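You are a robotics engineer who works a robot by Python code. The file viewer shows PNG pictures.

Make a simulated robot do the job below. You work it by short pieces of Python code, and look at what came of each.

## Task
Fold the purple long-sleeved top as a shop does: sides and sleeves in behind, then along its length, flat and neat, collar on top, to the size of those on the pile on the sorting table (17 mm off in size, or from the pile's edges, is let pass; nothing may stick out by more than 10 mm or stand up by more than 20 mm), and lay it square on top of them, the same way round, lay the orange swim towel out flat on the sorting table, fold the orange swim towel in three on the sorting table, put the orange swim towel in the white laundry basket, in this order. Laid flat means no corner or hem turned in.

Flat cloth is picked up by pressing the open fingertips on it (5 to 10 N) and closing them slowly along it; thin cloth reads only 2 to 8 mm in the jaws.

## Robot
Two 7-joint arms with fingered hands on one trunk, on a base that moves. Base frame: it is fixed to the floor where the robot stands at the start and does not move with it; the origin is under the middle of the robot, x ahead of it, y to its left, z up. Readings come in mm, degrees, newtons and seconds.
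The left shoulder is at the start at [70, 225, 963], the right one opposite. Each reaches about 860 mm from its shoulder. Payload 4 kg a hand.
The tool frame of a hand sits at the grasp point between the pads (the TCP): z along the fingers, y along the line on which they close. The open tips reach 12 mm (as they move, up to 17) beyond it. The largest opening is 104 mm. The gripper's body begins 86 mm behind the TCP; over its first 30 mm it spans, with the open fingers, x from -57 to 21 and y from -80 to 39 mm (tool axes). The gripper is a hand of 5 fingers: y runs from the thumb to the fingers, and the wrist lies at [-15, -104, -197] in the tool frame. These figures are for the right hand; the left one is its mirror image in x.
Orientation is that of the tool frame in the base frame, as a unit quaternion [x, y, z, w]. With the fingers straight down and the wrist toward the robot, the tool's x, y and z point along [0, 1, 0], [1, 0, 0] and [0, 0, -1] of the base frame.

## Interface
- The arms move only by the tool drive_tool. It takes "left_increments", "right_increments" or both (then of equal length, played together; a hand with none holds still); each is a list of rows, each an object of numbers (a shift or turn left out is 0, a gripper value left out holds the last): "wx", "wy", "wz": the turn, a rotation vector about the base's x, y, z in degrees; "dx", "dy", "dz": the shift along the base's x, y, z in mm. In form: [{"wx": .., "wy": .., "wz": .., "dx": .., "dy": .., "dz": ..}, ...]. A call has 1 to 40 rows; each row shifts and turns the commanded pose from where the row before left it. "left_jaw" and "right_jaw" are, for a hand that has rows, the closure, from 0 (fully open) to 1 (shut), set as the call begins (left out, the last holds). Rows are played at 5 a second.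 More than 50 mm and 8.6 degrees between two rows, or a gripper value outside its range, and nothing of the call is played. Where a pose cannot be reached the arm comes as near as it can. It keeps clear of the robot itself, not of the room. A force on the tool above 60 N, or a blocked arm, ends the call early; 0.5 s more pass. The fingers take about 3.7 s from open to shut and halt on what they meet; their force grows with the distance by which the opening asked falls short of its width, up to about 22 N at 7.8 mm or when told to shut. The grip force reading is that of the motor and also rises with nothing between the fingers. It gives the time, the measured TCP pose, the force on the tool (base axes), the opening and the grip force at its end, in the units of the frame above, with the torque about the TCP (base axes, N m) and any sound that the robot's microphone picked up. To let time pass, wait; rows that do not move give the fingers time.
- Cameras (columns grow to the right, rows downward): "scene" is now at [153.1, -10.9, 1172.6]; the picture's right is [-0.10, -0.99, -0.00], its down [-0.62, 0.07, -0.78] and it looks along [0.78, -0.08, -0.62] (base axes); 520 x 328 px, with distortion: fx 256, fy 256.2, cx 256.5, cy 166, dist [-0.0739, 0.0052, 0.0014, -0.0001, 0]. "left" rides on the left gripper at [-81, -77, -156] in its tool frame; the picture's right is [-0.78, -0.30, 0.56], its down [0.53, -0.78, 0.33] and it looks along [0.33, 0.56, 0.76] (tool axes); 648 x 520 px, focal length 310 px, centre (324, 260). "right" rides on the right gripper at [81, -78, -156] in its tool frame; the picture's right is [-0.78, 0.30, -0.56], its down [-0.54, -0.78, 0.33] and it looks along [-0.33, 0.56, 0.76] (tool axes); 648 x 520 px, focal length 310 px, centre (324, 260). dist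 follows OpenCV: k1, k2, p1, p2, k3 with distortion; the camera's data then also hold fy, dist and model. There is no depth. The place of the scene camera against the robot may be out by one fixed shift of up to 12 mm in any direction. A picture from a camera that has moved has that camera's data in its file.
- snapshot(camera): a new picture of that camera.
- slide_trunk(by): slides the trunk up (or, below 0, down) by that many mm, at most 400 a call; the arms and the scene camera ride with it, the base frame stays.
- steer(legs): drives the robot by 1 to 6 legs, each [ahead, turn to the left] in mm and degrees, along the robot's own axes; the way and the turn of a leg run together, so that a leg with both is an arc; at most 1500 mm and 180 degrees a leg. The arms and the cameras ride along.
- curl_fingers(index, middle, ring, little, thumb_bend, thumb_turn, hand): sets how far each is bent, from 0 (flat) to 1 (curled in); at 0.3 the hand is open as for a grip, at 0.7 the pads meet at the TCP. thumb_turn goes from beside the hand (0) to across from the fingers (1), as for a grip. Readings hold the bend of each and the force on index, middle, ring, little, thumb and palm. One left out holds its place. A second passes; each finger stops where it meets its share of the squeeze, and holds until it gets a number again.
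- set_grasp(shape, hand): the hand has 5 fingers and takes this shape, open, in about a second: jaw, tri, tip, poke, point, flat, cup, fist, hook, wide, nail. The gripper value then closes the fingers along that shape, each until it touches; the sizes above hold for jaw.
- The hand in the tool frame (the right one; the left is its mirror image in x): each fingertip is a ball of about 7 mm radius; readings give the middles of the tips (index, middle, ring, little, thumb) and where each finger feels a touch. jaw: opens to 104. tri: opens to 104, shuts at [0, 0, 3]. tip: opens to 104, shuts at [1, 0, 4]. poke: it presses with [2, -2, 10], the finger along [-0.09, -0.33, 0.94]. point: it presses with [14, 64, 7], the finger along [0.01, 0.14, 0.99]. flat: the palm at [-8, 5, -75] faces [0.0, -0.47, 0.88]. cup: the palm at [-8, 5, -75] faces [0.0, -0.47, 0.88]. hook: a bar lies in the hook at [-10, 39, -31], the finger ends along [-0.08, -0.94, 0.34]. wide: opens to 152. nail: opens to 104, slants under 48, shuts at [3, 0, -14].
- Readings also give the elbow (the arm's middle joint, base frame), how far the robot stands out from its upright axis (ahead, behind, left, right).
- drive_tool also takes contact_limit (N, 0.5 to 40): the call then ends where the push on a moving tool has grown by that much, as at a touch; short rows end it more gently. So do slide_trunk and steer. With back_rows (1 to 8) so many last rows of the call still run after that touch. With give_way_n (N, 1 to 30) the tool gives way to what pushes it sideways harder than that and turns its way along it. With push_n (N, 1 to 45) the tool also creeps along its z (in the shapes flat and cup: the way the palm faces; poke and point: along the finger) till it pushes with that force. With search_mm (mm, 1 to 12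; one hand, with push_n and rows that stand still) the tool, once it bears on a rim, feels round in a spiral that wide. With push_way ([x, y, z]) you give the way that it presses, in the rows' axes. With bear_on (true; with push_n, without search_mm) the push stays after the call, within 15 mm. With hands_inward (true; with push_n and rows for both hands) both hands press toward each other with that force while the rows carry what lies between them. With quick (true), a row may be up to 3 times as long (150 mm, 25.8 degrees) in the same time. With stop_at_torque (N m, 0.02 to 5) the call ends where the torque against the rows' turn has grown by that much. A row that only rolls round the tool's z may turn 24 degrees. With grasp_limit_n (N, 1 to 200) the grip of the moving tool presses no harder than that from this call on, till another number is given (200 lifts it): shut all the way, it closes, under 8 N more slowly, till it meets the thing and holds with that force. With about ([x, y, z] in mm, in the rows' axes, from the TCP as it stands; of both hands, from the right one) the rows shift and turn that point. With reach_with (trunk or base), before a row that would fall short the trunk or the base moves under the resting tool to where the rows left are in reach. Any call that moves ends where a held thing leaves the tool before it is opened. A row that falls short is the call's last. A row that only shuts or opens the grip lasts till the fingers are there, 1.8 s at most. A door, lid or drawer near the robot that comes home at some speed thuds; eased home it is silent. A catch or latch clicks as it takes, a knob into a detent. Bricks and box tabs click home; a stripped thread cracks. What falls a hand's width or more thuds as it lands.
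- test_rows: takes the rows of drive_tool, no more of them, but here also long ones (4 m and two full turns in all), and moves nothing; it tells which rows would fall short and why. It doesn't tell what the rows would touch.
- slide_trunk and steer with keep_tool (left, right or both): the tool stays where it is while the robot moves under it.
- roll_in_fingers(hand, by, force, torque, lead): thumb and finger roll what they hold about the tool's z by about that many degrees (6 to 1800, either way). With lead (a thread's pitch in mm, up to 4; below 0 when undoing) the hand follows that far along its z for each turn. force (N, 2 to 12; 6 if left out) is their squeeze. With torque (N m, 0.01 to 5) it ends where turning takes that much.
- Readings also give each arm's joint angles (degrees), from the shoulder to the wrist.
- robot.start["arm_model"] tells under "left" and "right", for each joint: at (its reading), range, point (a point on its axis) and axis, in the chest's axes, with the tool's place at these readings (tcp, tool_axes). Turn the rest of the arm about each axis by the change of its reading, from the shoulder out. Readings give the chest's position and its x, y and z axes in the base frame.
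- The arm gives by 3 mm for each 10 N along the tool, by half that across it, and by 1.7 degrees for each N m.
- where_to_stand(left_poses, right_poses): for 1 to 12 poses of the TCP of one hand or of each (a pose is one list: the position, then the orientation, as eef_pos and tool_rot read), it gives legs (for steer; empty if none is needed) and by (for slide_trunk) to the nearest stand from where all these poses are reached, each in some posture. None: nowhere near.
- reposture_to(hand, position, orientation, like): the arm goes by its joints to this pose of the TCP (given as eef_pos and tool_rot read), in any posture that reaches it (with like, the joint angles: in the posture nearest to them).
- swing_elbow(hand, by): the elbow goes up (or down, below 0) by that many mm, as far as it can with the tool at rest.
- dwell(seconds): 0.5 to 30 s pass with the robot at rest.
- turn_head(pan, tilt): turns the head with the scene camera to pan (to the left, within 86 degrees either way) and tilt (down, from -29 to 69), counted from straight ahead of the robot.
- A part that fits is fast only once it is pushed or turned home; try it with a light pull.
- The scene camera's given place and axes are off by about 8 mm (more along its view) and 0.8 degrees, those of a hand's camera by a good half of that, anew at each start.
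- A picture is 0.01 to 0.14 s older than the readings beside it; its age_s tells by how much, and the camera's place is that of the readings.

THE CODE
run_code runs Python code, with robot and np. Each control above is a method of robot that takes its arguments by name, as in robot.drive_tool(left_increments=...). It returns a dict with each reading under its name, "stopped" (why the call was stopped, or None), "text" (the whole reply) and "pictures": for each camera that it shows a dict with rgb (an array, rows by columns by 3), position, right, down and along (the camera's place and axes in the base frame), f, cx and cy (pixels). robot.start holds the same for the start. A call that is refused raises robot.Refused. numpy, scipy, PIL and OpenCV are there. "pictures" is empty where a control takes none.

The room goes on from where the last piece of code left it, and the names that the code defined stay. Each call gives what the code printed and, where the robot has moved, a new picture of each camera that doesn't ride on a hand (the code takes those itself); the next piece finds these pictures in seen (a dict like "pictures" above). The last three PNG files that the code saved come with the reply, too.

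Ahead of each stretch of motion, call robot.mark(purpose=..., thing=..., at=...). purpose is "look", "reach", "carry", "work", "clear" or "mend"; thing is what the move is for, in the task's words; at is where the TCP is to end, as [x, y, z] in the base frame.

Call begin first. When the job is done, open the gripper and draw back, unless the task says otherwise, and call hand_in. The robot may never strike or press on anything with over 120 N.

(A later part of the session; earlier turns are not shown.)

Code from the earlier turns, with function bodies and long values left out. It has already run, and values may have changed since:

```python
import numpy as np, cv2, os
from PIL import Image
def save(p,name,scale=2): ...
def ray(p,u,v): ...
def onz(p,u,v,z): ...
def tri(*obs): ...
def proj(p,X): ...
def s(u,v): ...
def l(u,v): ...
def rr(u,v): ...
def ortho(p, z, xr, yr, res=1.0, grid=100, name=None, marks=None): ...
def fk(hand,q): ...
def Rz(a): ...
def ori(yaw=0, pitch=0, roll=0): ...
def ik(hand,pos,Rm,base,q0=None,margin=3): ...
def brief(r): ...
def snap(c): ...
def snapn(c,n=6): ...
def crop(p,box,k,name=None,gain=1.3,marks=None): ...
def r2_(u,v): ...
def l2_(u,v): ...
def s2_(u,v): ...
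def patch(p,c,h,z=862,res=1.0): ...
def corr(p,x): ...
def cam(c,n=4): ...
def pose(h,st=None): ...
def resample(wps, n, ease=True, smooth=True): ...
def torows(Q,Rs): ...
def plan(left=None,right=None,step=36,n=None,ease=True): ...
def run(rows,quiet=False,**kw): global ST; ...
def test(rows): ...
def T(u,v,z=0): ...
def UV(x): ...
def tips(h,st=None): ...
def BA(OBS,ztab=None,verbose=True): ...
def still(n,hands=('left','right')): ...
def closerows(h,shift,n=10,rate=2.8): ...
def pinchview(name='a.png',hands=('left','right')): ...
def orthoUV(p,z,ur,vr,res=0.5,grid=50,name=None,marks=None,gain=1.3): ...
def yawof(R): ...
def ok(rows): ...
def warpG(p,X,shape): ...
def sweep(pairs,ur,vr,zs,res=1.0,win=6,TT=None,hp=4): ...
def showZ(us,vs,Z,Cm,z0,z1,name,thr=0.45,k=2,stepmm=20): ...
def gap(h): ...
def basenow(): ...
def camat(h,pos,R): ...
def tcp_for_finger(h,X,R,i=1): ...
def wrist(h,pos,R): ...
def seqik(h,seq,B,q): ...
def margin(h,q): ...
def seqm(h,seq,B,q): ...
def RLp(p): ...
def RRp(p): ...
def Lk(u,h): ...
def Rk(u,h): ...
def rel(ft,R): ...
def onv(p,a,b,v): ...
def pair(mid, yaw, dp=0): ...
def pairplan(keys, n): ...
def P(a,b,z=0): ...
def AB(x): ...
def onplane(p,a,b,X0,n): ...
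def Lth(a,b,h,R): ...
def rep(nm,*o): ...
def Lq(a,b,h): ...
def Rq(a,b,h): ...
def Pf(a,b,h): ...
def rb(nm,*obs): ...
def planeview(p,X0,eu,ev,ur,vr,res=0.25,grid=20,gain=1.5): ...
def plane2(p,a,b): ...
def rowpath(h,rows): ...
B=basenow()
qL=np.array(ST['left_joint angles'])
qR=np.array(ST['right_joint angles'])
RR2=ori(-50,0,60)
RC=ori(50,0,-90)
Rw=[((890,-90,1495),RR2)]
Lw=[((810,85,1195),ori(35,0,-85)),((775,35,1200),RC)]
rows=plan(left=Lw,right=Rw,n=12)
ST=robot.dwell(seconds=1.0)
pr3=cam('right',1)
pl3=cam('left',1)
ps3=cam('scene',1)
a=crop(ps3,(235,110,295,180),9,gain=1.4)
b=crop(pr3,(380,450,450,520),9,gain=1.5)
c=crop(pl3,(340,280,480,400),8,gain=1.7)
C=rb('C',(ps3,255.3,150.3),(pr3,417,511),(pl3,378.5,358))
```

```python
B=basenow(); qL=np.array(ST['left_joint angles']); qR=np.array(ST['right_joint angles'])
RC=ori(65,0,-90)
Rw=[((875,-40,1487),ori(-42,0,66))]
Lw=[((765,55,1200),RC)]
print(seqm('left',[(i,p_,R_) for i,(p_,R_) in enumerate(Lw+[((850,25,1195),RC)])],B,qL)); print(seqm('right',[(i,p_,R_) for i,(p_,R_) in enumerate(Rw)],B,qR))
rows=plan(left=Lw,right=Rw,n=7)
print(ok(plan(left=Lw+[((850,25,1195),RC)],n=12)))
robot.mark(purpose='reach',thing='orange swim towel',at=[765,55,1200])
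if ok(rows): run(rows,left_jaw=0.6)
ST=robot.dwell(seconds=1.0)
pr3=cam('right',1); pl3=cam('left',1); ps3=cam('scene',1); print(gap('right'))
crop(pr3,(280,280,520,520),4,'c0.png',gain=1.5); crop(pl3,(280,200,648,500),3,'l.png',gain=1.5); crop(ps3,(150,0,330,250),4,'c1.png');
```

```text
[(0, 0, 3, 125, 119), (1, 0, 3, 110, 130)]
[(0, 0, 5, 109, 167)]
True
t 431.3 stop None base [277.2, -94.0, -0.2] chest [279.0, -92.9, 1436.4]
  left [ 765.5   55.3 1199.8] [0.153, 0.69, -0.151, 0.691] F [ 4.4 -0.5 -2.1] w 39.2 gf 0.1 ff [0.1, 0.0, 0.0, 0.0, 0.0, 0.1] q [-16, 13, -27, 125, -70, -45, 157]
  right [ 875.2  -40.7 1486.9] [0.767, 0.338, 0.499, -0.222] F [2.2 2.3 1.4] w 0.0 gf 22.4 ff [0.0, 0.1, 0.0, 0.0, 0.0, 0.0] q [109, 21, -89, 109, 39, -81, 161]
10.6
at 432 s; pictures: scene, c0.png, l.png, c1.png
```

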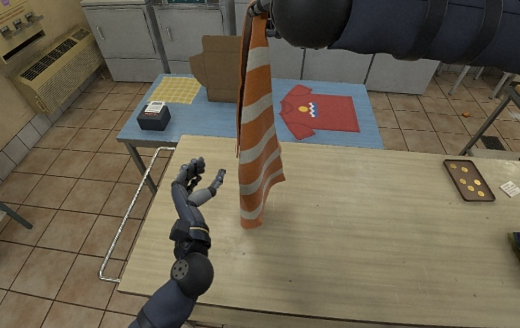

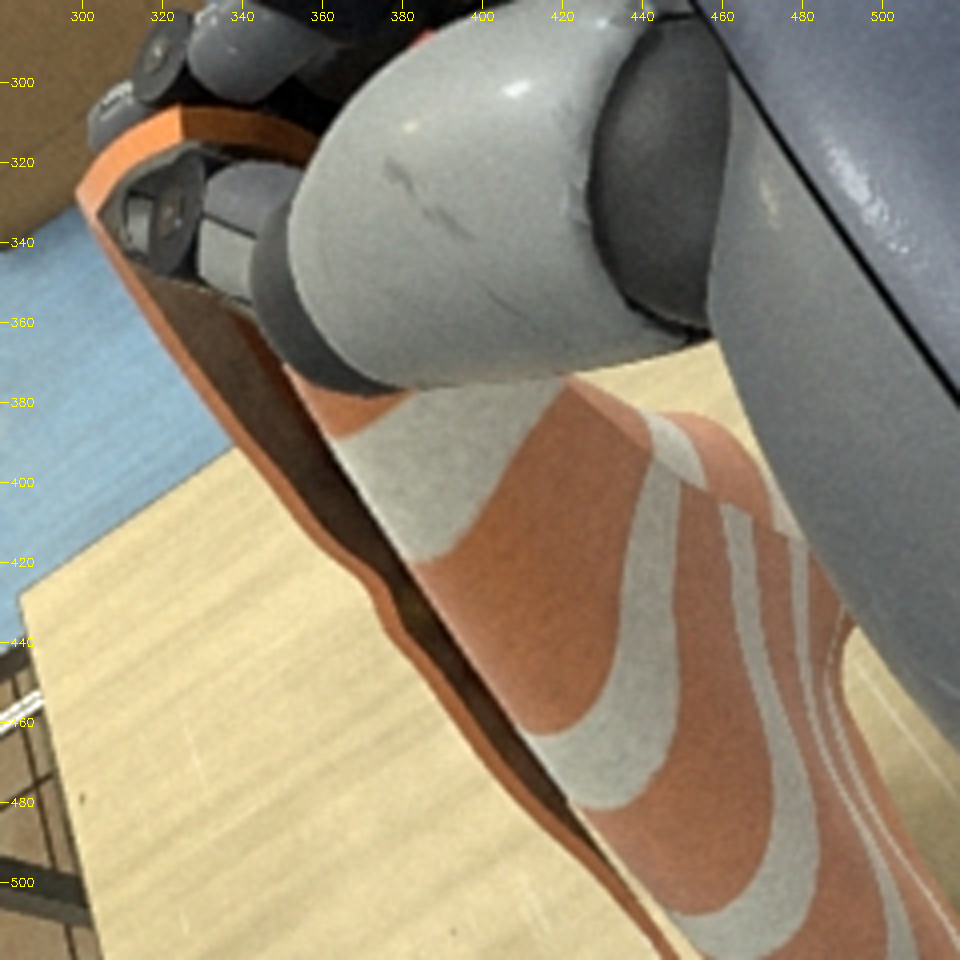

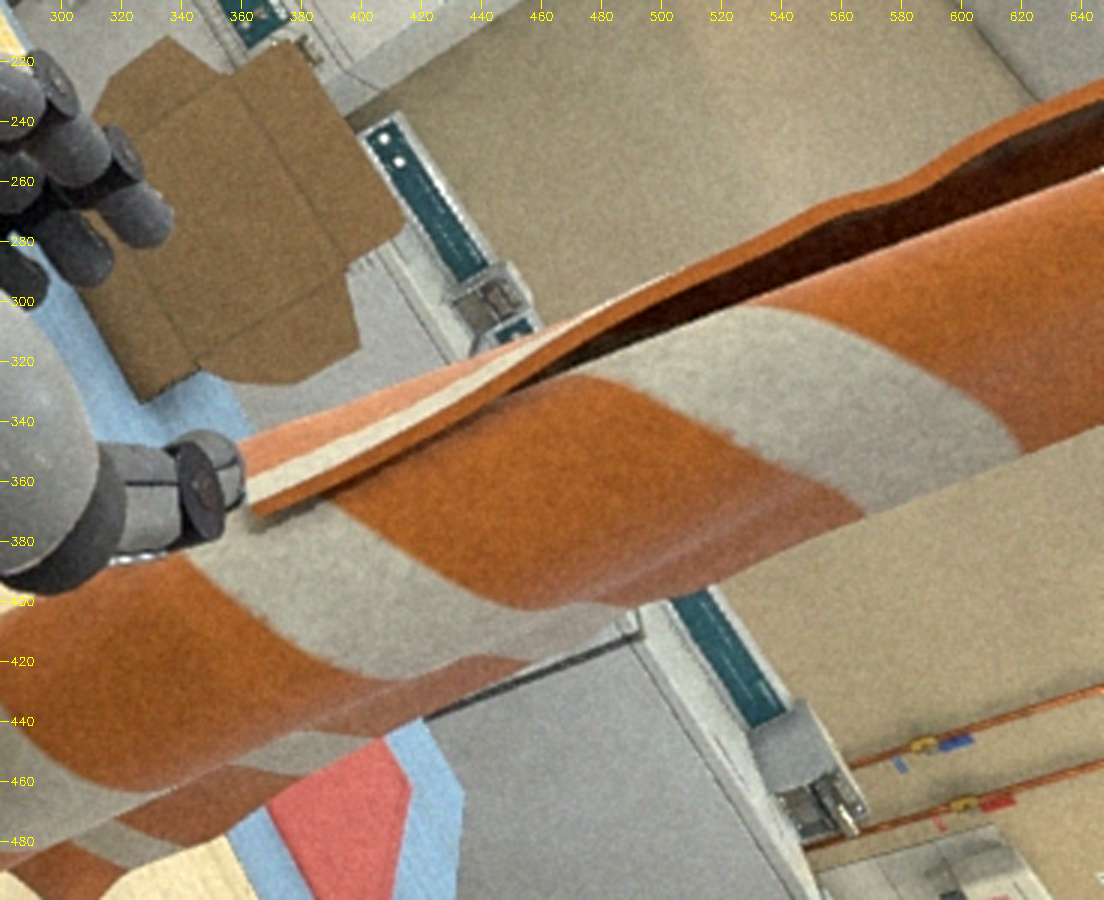

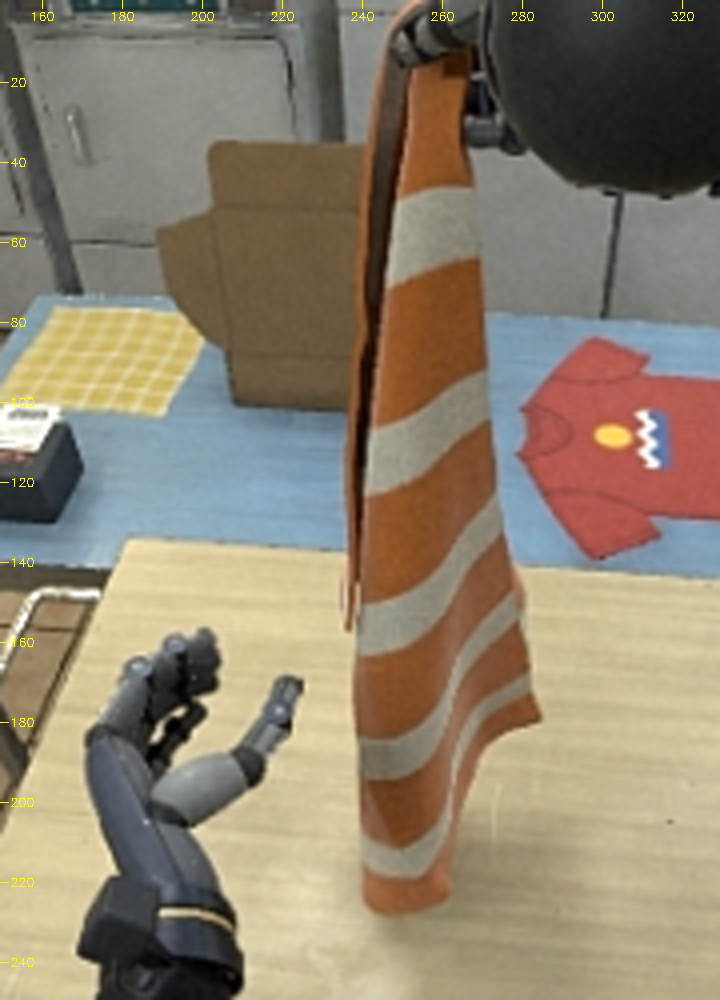

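```python
pr3=cam('right',2); pl3=cam('left',2); ps3=cam('scene',3)
crop(ps3,(215,0,285,170),7,'c1.png',gain=1.6); crop(pl3,(340,200,648,400),5,'l.png',gain=1.7); crop(pr3,(290,310,470,520),6,'c0.png',gain=1.6)
print(np.round(pl3['position']),np.round(pr3['position']))
```

```text
[ 586.   49. 1279.] [ 747.  -67. 1622.]
at 433 s; pictures: c1.png, l.png, c0.png
```

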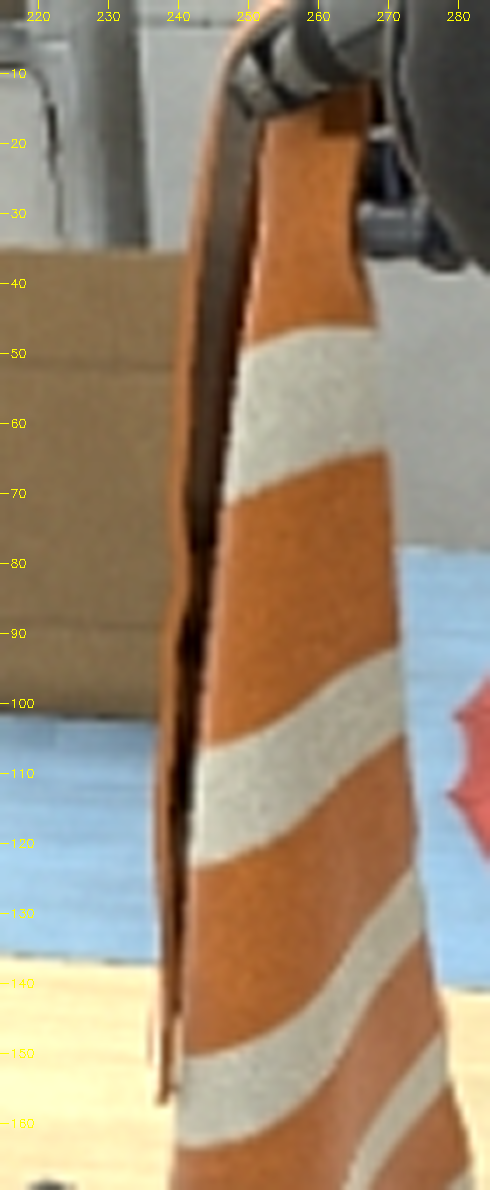

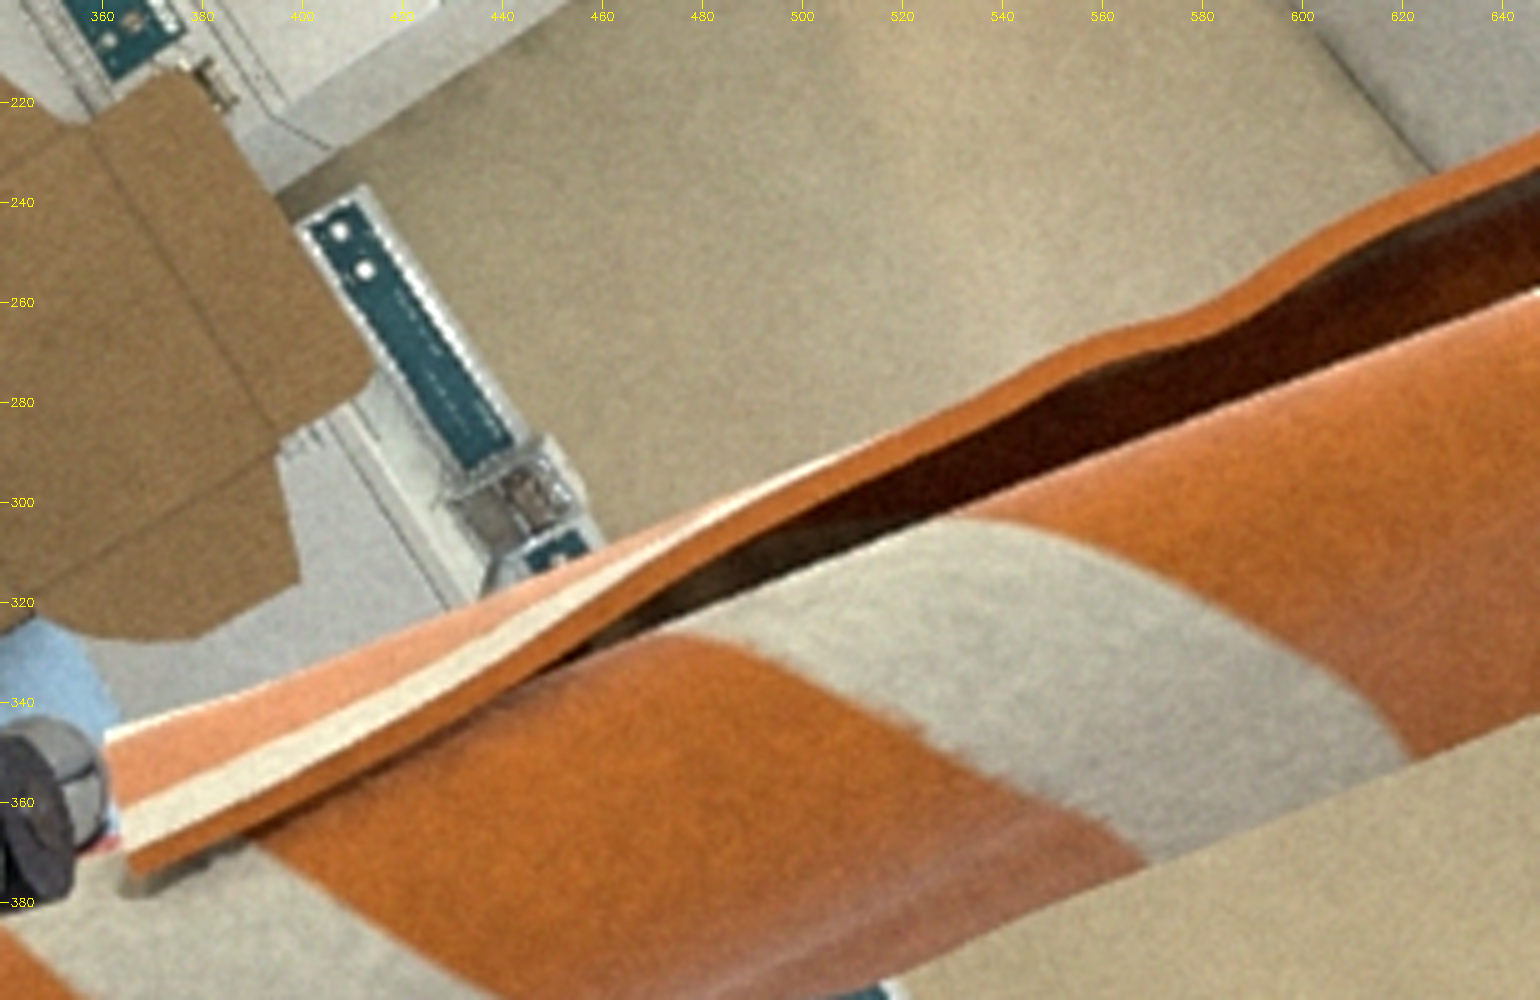

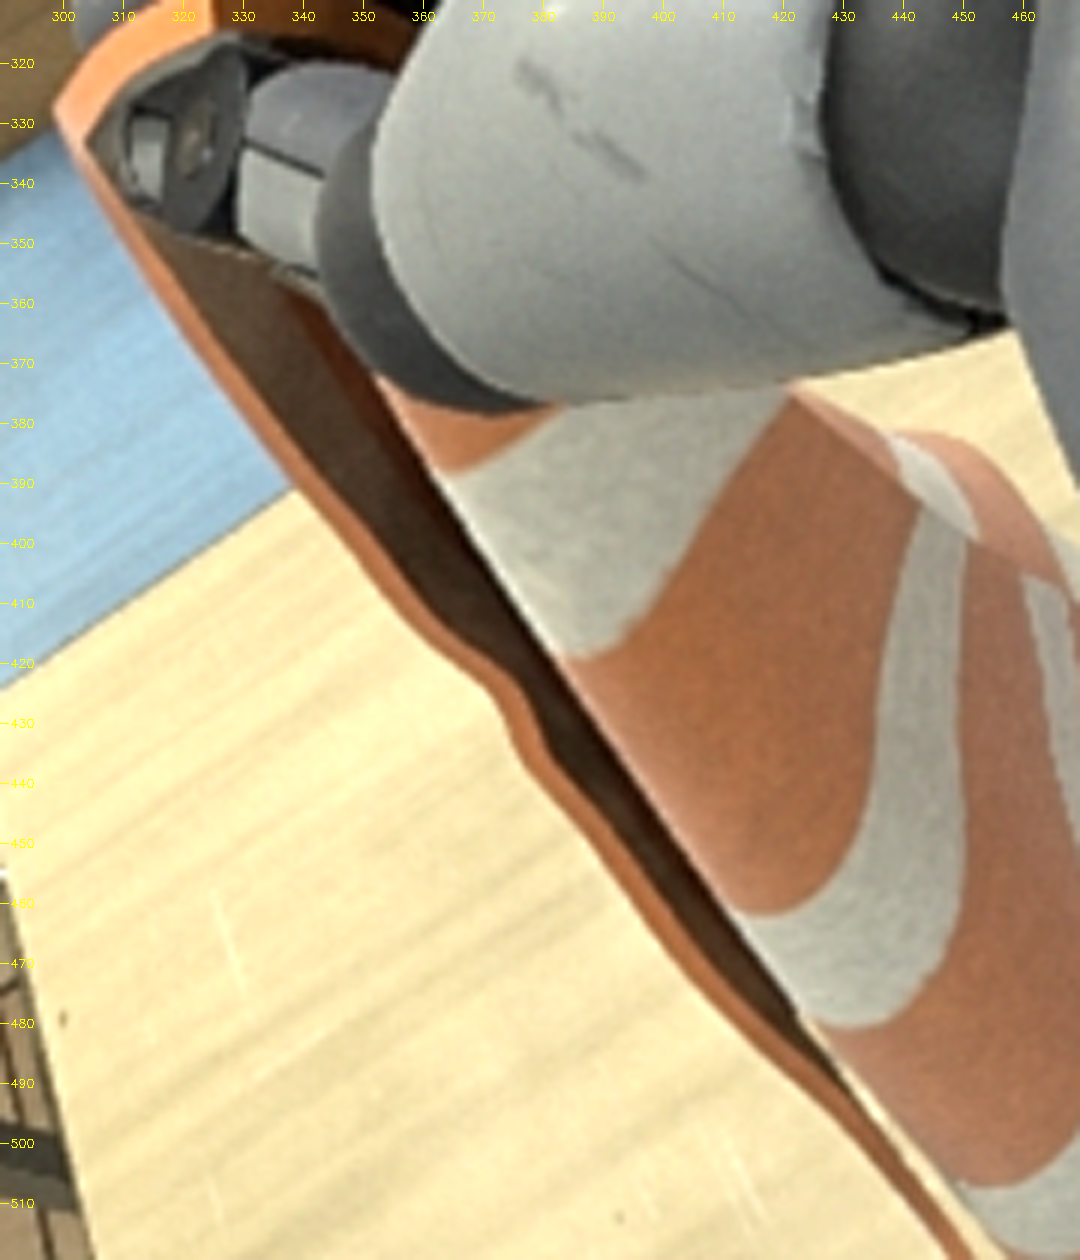

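```python
def curve3(pa,ptsa,pb,polyb,t0=120,t1=600):
    polyb=np.array(polyb,float); s_=np.linspace(0,len(polyb)-1,1500); Q=np.stack([np.interp(s_,np.arange(len(polyb)),polyb[:,i]) for i in (0,1)],1); out=[]
    for u,v in ptsa:
        o,d=ray(pa,u,v); Pn=o+np.linspace(t0,t1,1500)[:,None]*d; uv,_=proj(pb,Pn)
        dd=np.linalg.norm(uv[:,None]-Q[None],axis=2).min(1); i=dd.argmin(); out.append(Pn[i])
    return np.array(out)
hemR=[(305,340),(322,365),(340,390),(358,412),(374,425),(380,436),(392,451),(405,469),(424,489),(436,501),(450,519),(456,527)]
hemL=[(365,372),(400,355),(440,333),(480,308),(520,290),(555,271),(580,264),(610,245),(645,230)]
Hm=curve3(pl3,hemL,pr3,hemR); print(np.round(Hm))
tubeR=[(352,372),(363,389),(384,420),(412,462),(427,481),(449,507),(458,518)]
tubeL=[(470,325),(528,303),(580,283),(645,258)]
print(np.round(curve3(pl3,tubeL,pr3,tubeR)))
rb('C',(ps3,237.6,157.3),(pl3,365,372))
rb('tube front w2 top',(pl3,535,303),(pr3,417,462),(ps3,245,106))
rb('tube front w2 bot',(pl3,477,326),(pr3,431,481),(ps3,244,123))
rb('tube front w3 top',(pl3,392,368),(pr3,454,507),(ps3,242,150.5))
```

```text
[[ 822.    2. 1175.]
 [ 830.    0. 1205.]
 [ 838.   -0. 1239.]
 [ 851.    0. 1273.]
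 [ 858.   -2. 1304.]
 [ 871.   -4. 1333.]
 [ 869.   -7. 1348.]
 [ 874.   -6. 1372.]
 [ 876.   -8. 1394.]]
[[ 851.   -7. 1260.]
 [ 854.  -12. 1303.]
 [ 858.  -17. 1338.]
 [ 864.  -22. 1379.]]
C [ 818.    4. 1178.] [0.4, 1.4]
tube front w2 top [ 844.  -15. 1307.] [5.0, 4.6, 1.4]
tube front w2 bot [ 838.  -11. 1266.] [5.8, 4.8, 1.5]
tube front w3 top [ 824.   -7. 1196.] [3.7, 3.8, 0.6]
at 433 s; pictures: none, as the robot has not moved
```

```python
B=basenow(); qL=np.array(ST['left_joint angles']); qR=np.array(ST['right_joint angles'])
RR3=ori(-40,0,55)
Rw=[((885,-190,1480),ori(-40,0,60)),((890,-240,1440),ori(-40,0,58)),((890,-190,1385),RR3),((885,0,1335),RR3)]
RC=ori(50,0,-90)
Lw=[((780,160,1075),RC)]
print(seqm('left',[(i,p_,R_) for i,(p_,R_) in enumerate(Lw+[((860,80,1050),RC)])],B,qL)); print(seqm('right',[(i,p_,R_) for i,(p_,R_) in enumerate(Rw)],B,qR))
rows=plan(left=Lw,right=Rw,n=22)
robot.mark(purpose='work',thing='orange swim towel',at=[885,0,1335])
if ok(rows):
    run(rows,left_jaw=0.55)
    ST=robot.dwell(seconds=1.0)
    pr3=cam('right',1); pl3=cam('left',1); ps3=cam('scene',1); print(gap('right'))
    crop(pr3,(280,280,520,520),4,'c0.png',gain=1.5); crop(pl3,(280,200,648,520),3,'l.png',gain=1.5); crop(ps3,(150,40,350,280),4,'c1.png');
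```

```text
[(0, 0, 24, 100, 147), (1, 0, 15, 85, 136)]
[(0, 0, 27, 116, 141), (1, 0, 26, 118, 137), (2, 0, 25, 118, 145), (3, 0, 13, 102, 158)]
t 438.2 stop None base [277.1, -94.0, -0.2] chest [278.8, -93.2, 1436.3]
  left [ 779.2  160.2 1074.9] [0.244, 0.664, -0.241, 0.665] F [ 4.4 -1.  -2.4] w 45.2 gf 0.0 ff [0.0, 0.0, 0.0, 0.0, 0.1, 0.0] q [-19, 2, 12, 101, -59, 16, 153]
  right [ 885.    -0.7 1335. ] [0.803, 0.375, 0.421, -0.195] F [-0.1  2.6  1.1] w 0.0 gf 21.9 ff [0.0, 0.1, 0.1, 0.0, 0.1, 0.0] q [90, 13, -90, 103, 27, -83, 154]
10.6
at 439 s; pictures: scene, c0.png, l.png, c1.png
```

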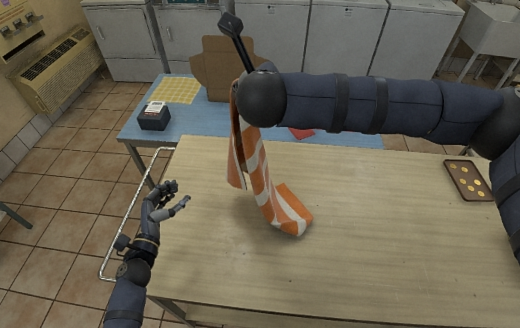

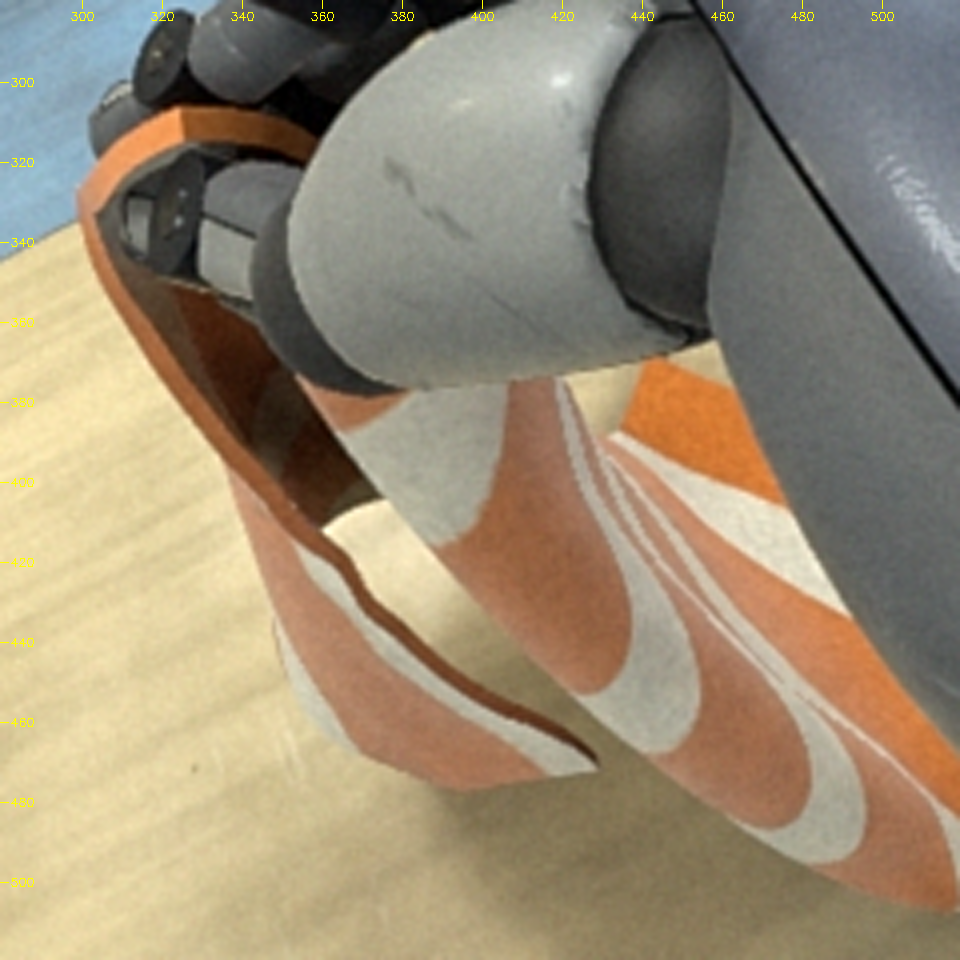

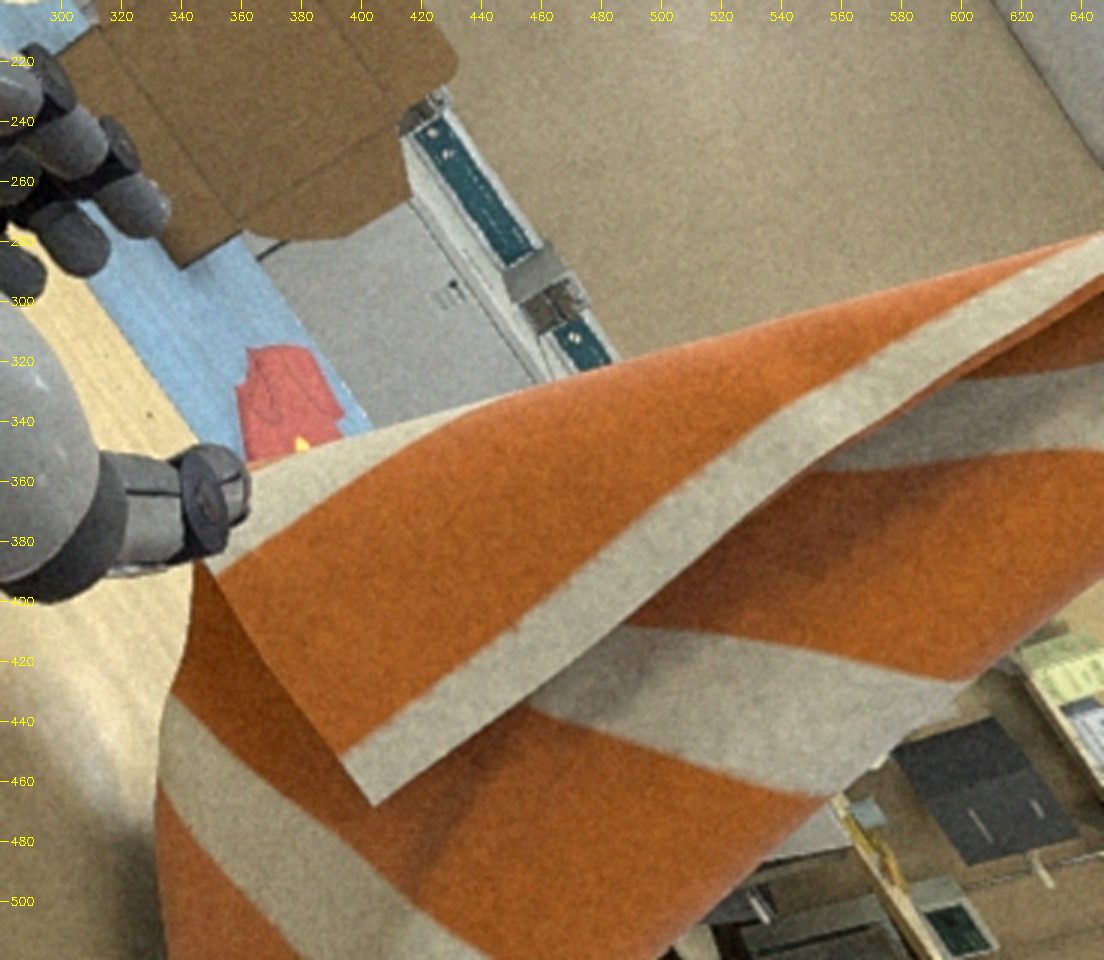

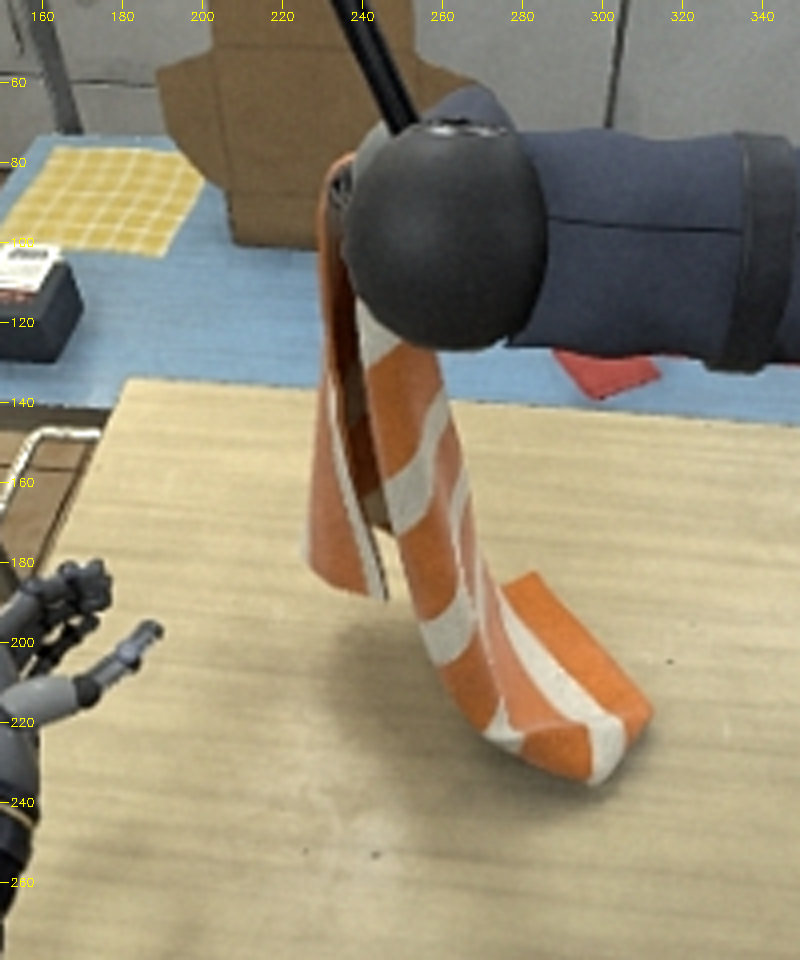

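```python
pr3=cam('right',2); pl3=cam('left',2); ps3=cam('scene',3)
a=crop(ps3,(215,150,275,210),10,gain=1.5); b=crop(pr3,(350,425,470,500),8,gain=1.5); c=crop(pl3,(330,370,470,490),5,gain=1.7)
Image.fromarray(np.hstack([a,b])).save('c0.png'); Image.fromarray(c).save('c1.png')
```

```text
at 443 s; pictures: c0.png, c1.png
```

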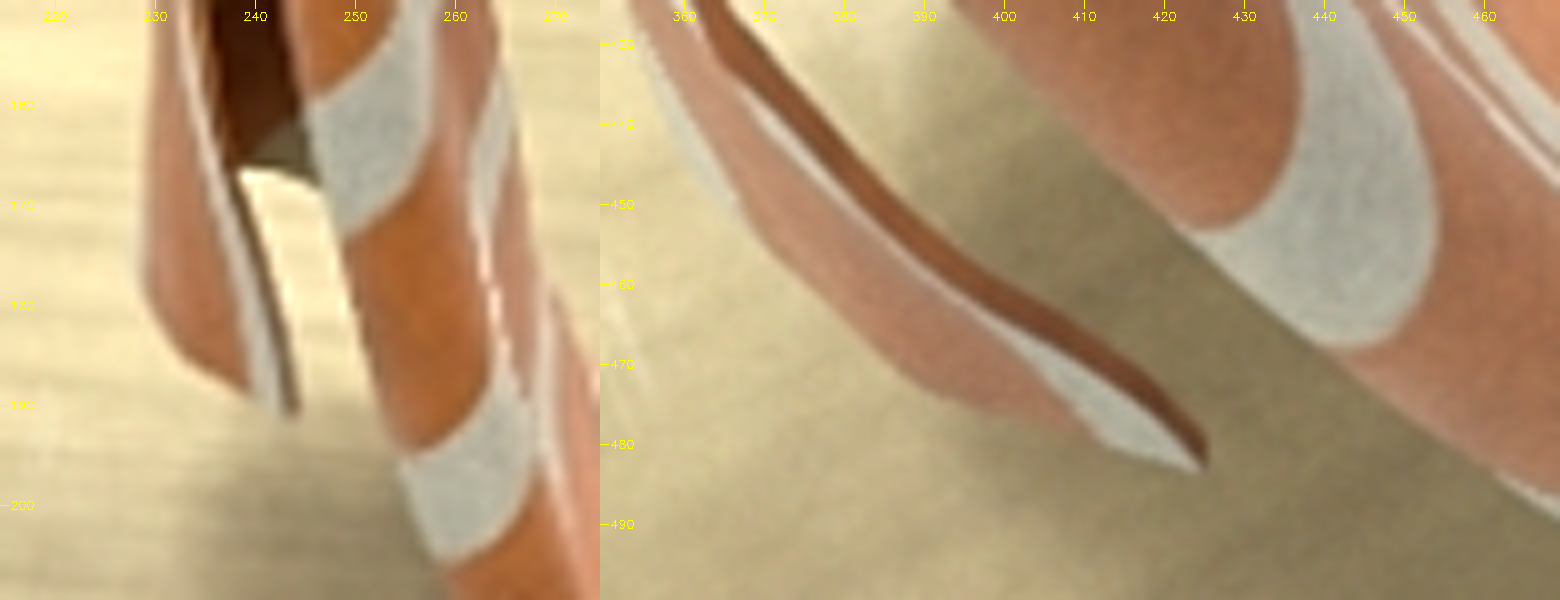

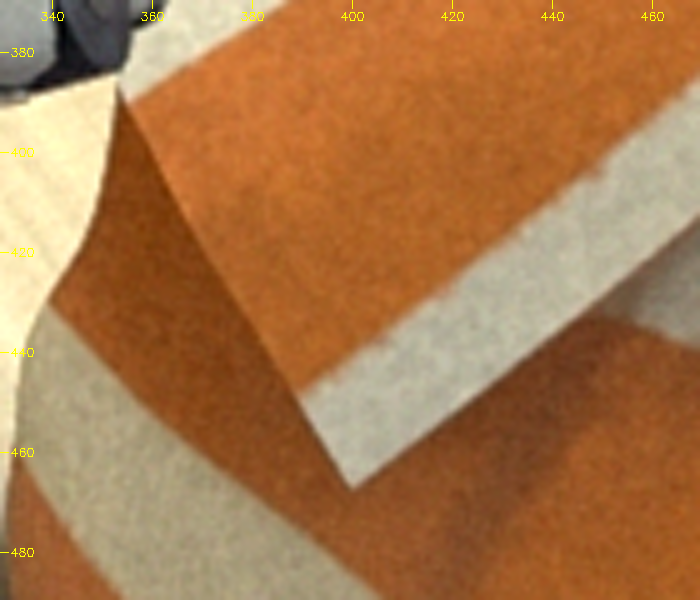

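```python
C=rb('C',(ps3,243.3,191.3),(pr3,424.5,483.5),(pl3,400,467))
E1=rb('stripe',(ps3,239.5,189),(pr3,412.5,479.5),(pl3,390,448.5))
print(np.round(curve3(pl3,[(373,419),(356,391)],pr3,[(412.5,479.5),(400,476),(391,474),(381,465),(370,453),(360,440)])))
print(np.round(curve3(pl3,[(425,449),(447,432),(468,415)],pr3,[(424.5,483.5),(418,474),(408,467),(396,460),(385,450),(370,435),(360,420)])))
rb('tube w3 top',(ps3,255,195),(pr3,464,485)); rb('tube w2 bot',(ps3,249,173),(pr3,439,467.5))
print(np.round(tips('left')))
```

```text
C [ 829.   -1. 1020.] [0.2, 1.4, 1.7]
stripe [ 838.   11. 1018.] [0.4, 1.2, 1.2]
[[ 855.   31. 1012.]
 [ 887.   46.  998.]]
[[ 834.    1. 1047.]
 [ 839.    4. 1071.]
 [ 843.    8. 1093.]]
tube w3 top [ 810.  -37. 1034.] [0.3, 0.8]
tube w2 bot [ 824.  -21. 1114.] [0.2, 0.5]
[[ 802.  181. 1081.]
 [ 802.  182. 1065.]
 [ 799.  183. 1048.]
 [ 791.  193. 1033.]
 [ 761.  135. 1076.]]
at 443 s; pictures: none, as the robot has not moved
```

```python
B=basenow(); qL=np.array(ST['left_joint angles'])
for yw in (65,75,85):
    RC=ori(yw,0,-90)
    th=np.array([0.4,-30.6,2.8]); 
    tc=lambda X,R_: np.array(X,float)-R_@th
    Lw=[(tc((780,10,1050),ori(yw-8,0,-90)),ori(yw-8,0,-90)),(tc((815,-14,1042),RC),RC),(tc((846,-12,1041),RC),RC)]
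    q=qL; o=[]
    for p_,R_ in Lw:
        q,e,ea=ik('left',p_,R_,B,q); o.append((np.round(q).astype(int).tolist(),round(e+5*ea)))
    print(yw,o, ok(plan(left=Lw,step=25)))
    for q0 in ([40,30,-70,100,10,-60,100],[70,40,-90,100,40,-70,90]):
        q,e,ea=ik('left',*Lw[-1],B,np.array(q0,float)); print('   alt',np.round(q),round(e+5*ea))
```

```text
65 [([-17, -20, 7, 94, -33, 15, 105], 0), ([-11, -20, 0, 85, 22, 21, 49], 0), ([-5, -20, 2, 80, 23, 20, 49], 0)] True
   alt [ -7. -10. -10.  92. -90. -21. 169.] 58
   alt [ -7. -10. -10.  92. -90. -21. 169.] 58
75 [([-18, -20, 0, 93, 21, 20, 51], 0), ([-10, -20, -6, 82, 44, 34, 29], 0), ([-5, -20, -4, 77, 45, 34, 28], 0)] True
   alt [ -5.  -9. -17.  91. -90. -38. 169.] 69
   alt [ -5.  -9. -17.  91. -90. -38. 169.] 69
85 [([-15, -5, -21, 102, -90, -43, 169], 68), ([-6, -7, -27, 92, -90, -58, 169], 80), ([-2, -9, -23, 88, -90, -54, 169], 80)] True
   alt [ -2.  -9. -23.  88. -90. -55. 169.] 80
   alt [ -2.  -9. -23.  88. -90. -55. 169.] 80
at 446 s; pictures: scene
```

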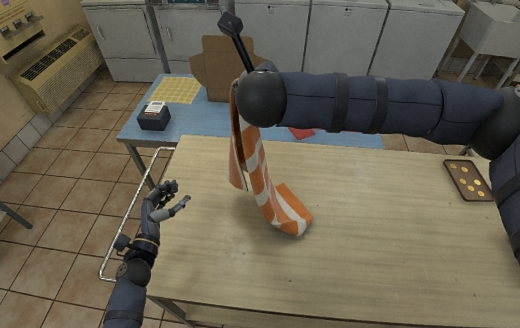

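```python
yw=75; RC=ori(yw,0,-90)
Lw=[(tc((775,12,1050),ori(yw-8,0,-90)),ori(yw-8,0,-90)),(tc((812,-15,1040),RC),RC),(tc((847,-13,1039),RC),RC)]
rows=plan(left=Lw,step=16)
robot.mark(purpose='reach',thing='orange swim towel',at=[float(v) for v in np.round(Lw[-1][0])])
if ok(rows):
    run(rows)
    pr3=cam('right',1); pl3=cam('left',1); ps3=cam('scene',1); print(np.round(tips('left')))
    a=crop(ps3,(200,150,280,230),8,gain=1.5); b=crop(pr3,(340,392,470,520),5,gain=1.5); c=crop(pl3,(260,220,460,420),4,gain=1.7)
    Image.fromarray(np.hstack([a,b])).save('c0.png'); Image.fromarray(c).save('c1.png')
```

```text
t 451.1 stop None base [277.1, -94.0, -0.2] chest [279.3, -93.1, 1436.4]
  left [ 852.4   16.1 1038.8] [0.091, 0.702, -0.092, 0.7] F [ 4.6 -0.5 -1.9] w 45.2 gf 0.0 ff [0.0, 0.0, 0.0, 0.0, 0.0, 0.0] q [2, -1, -30, 77, 82, 53, 14]
  right [ 885.5   -0.2 1334.8] [0.802, 0.375, 0.421, -0.196] F [0.2 2.1 0.9] w 0.0 gf 21.3 ff [0.0, 0.0, 0.1, 0.0, 0.0, 0.0] q [90, 13, -90, 103, 27, -83, 154]
[[ 864.   44. 1045.]
 [ 864.   45. 1028.]
 [ 860.   45. 1011.]
 [ 849.   50.  996.]
 [ 847.  -15. 1039.]]
at 451 s; pictures: scene, c0.png, c1.png
```

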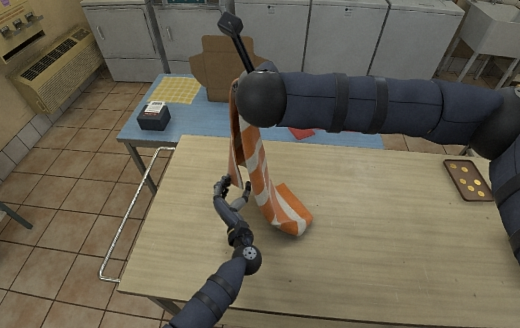

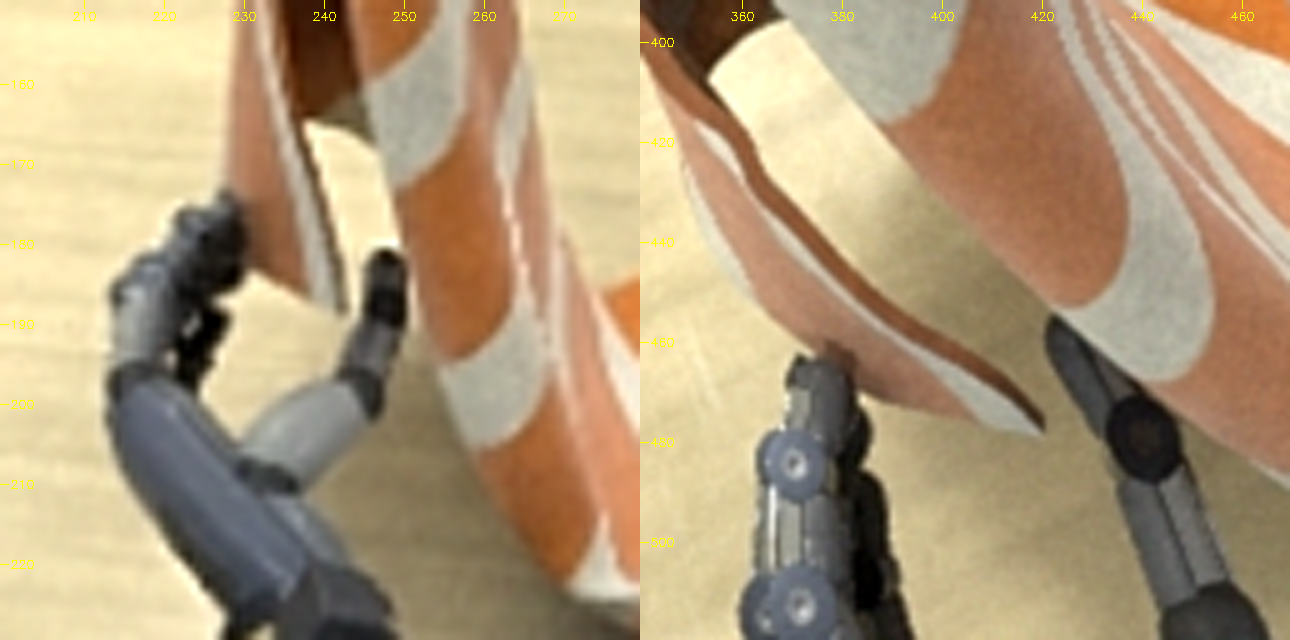

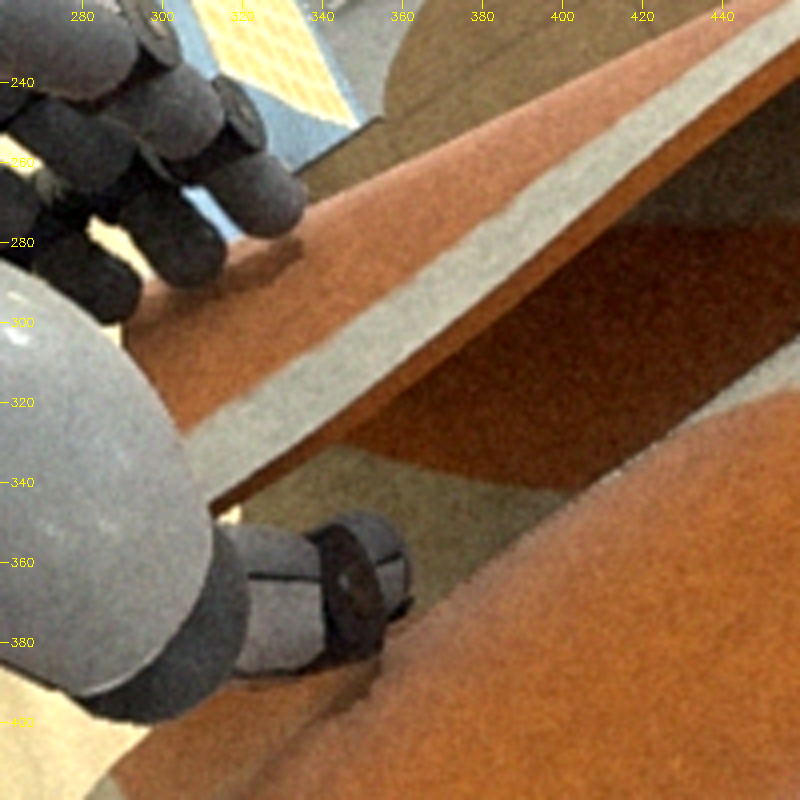

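```python
robot.mark(purpose='work',thing='orange swim towel',at=[856,33,1039])
r=run({'left_increments':[dict(dx=1.5,dy=3)]*3+[dict(dy=2)]*4+[dict(dx=0)]*4},left_jaw=1.0)
pr3=cam('right',1); pl3=cam('left',1); ps3=cam('scene',1); print(gap('left'),ST['left_fingertips'])
a=crop(ps3,(200,150,280,230),8,gain=1.5); b=crop(pr3,(340,392,470,520),5,gain=1.5); c=crop(pl3,(270,260,400,390),7,gain=1.9)
Image.fromarray(np.hstack([a,b])).save('c0.png'); Image.fromarray(c).save('c1.png')
```

```text
t 453.5 stop None base [277.1, -94.0, -0.2] chest [278.9, -92.8, 1436.4]
  left [ 856.5   33.5 1039.4] [0.091, 0.702, -0.092, 0.7] F [ 5.6 -1.7 -2.2] w 0.0 gf 22.3 ff [0.0, 0.1, 0.1, 0.0, 0.0, 0.0] q [2, 1, -29, 78, 83, 52, 14]
  right [ 885.1    0.  1335. ] [0.802, 0.375, 0.421, -0.196] F [0.1 1.7 1.4] w 0.0 gf 21.8 ff [0.0, 0.1, 0.2, 0.0, 0.1, 0.1] q [90, 13, -90, 103, 27, -83, 154]
14.9 [[-4.9, 6.0, 4.9], [11.3, 2.1, 4.8], [27.1, -0.1, 0.9], [42.8, 1.9, -12.7], [-1.3, -8.9, 4.6]]
at 454 s; pictures: scene, c0.png, c1.png
```

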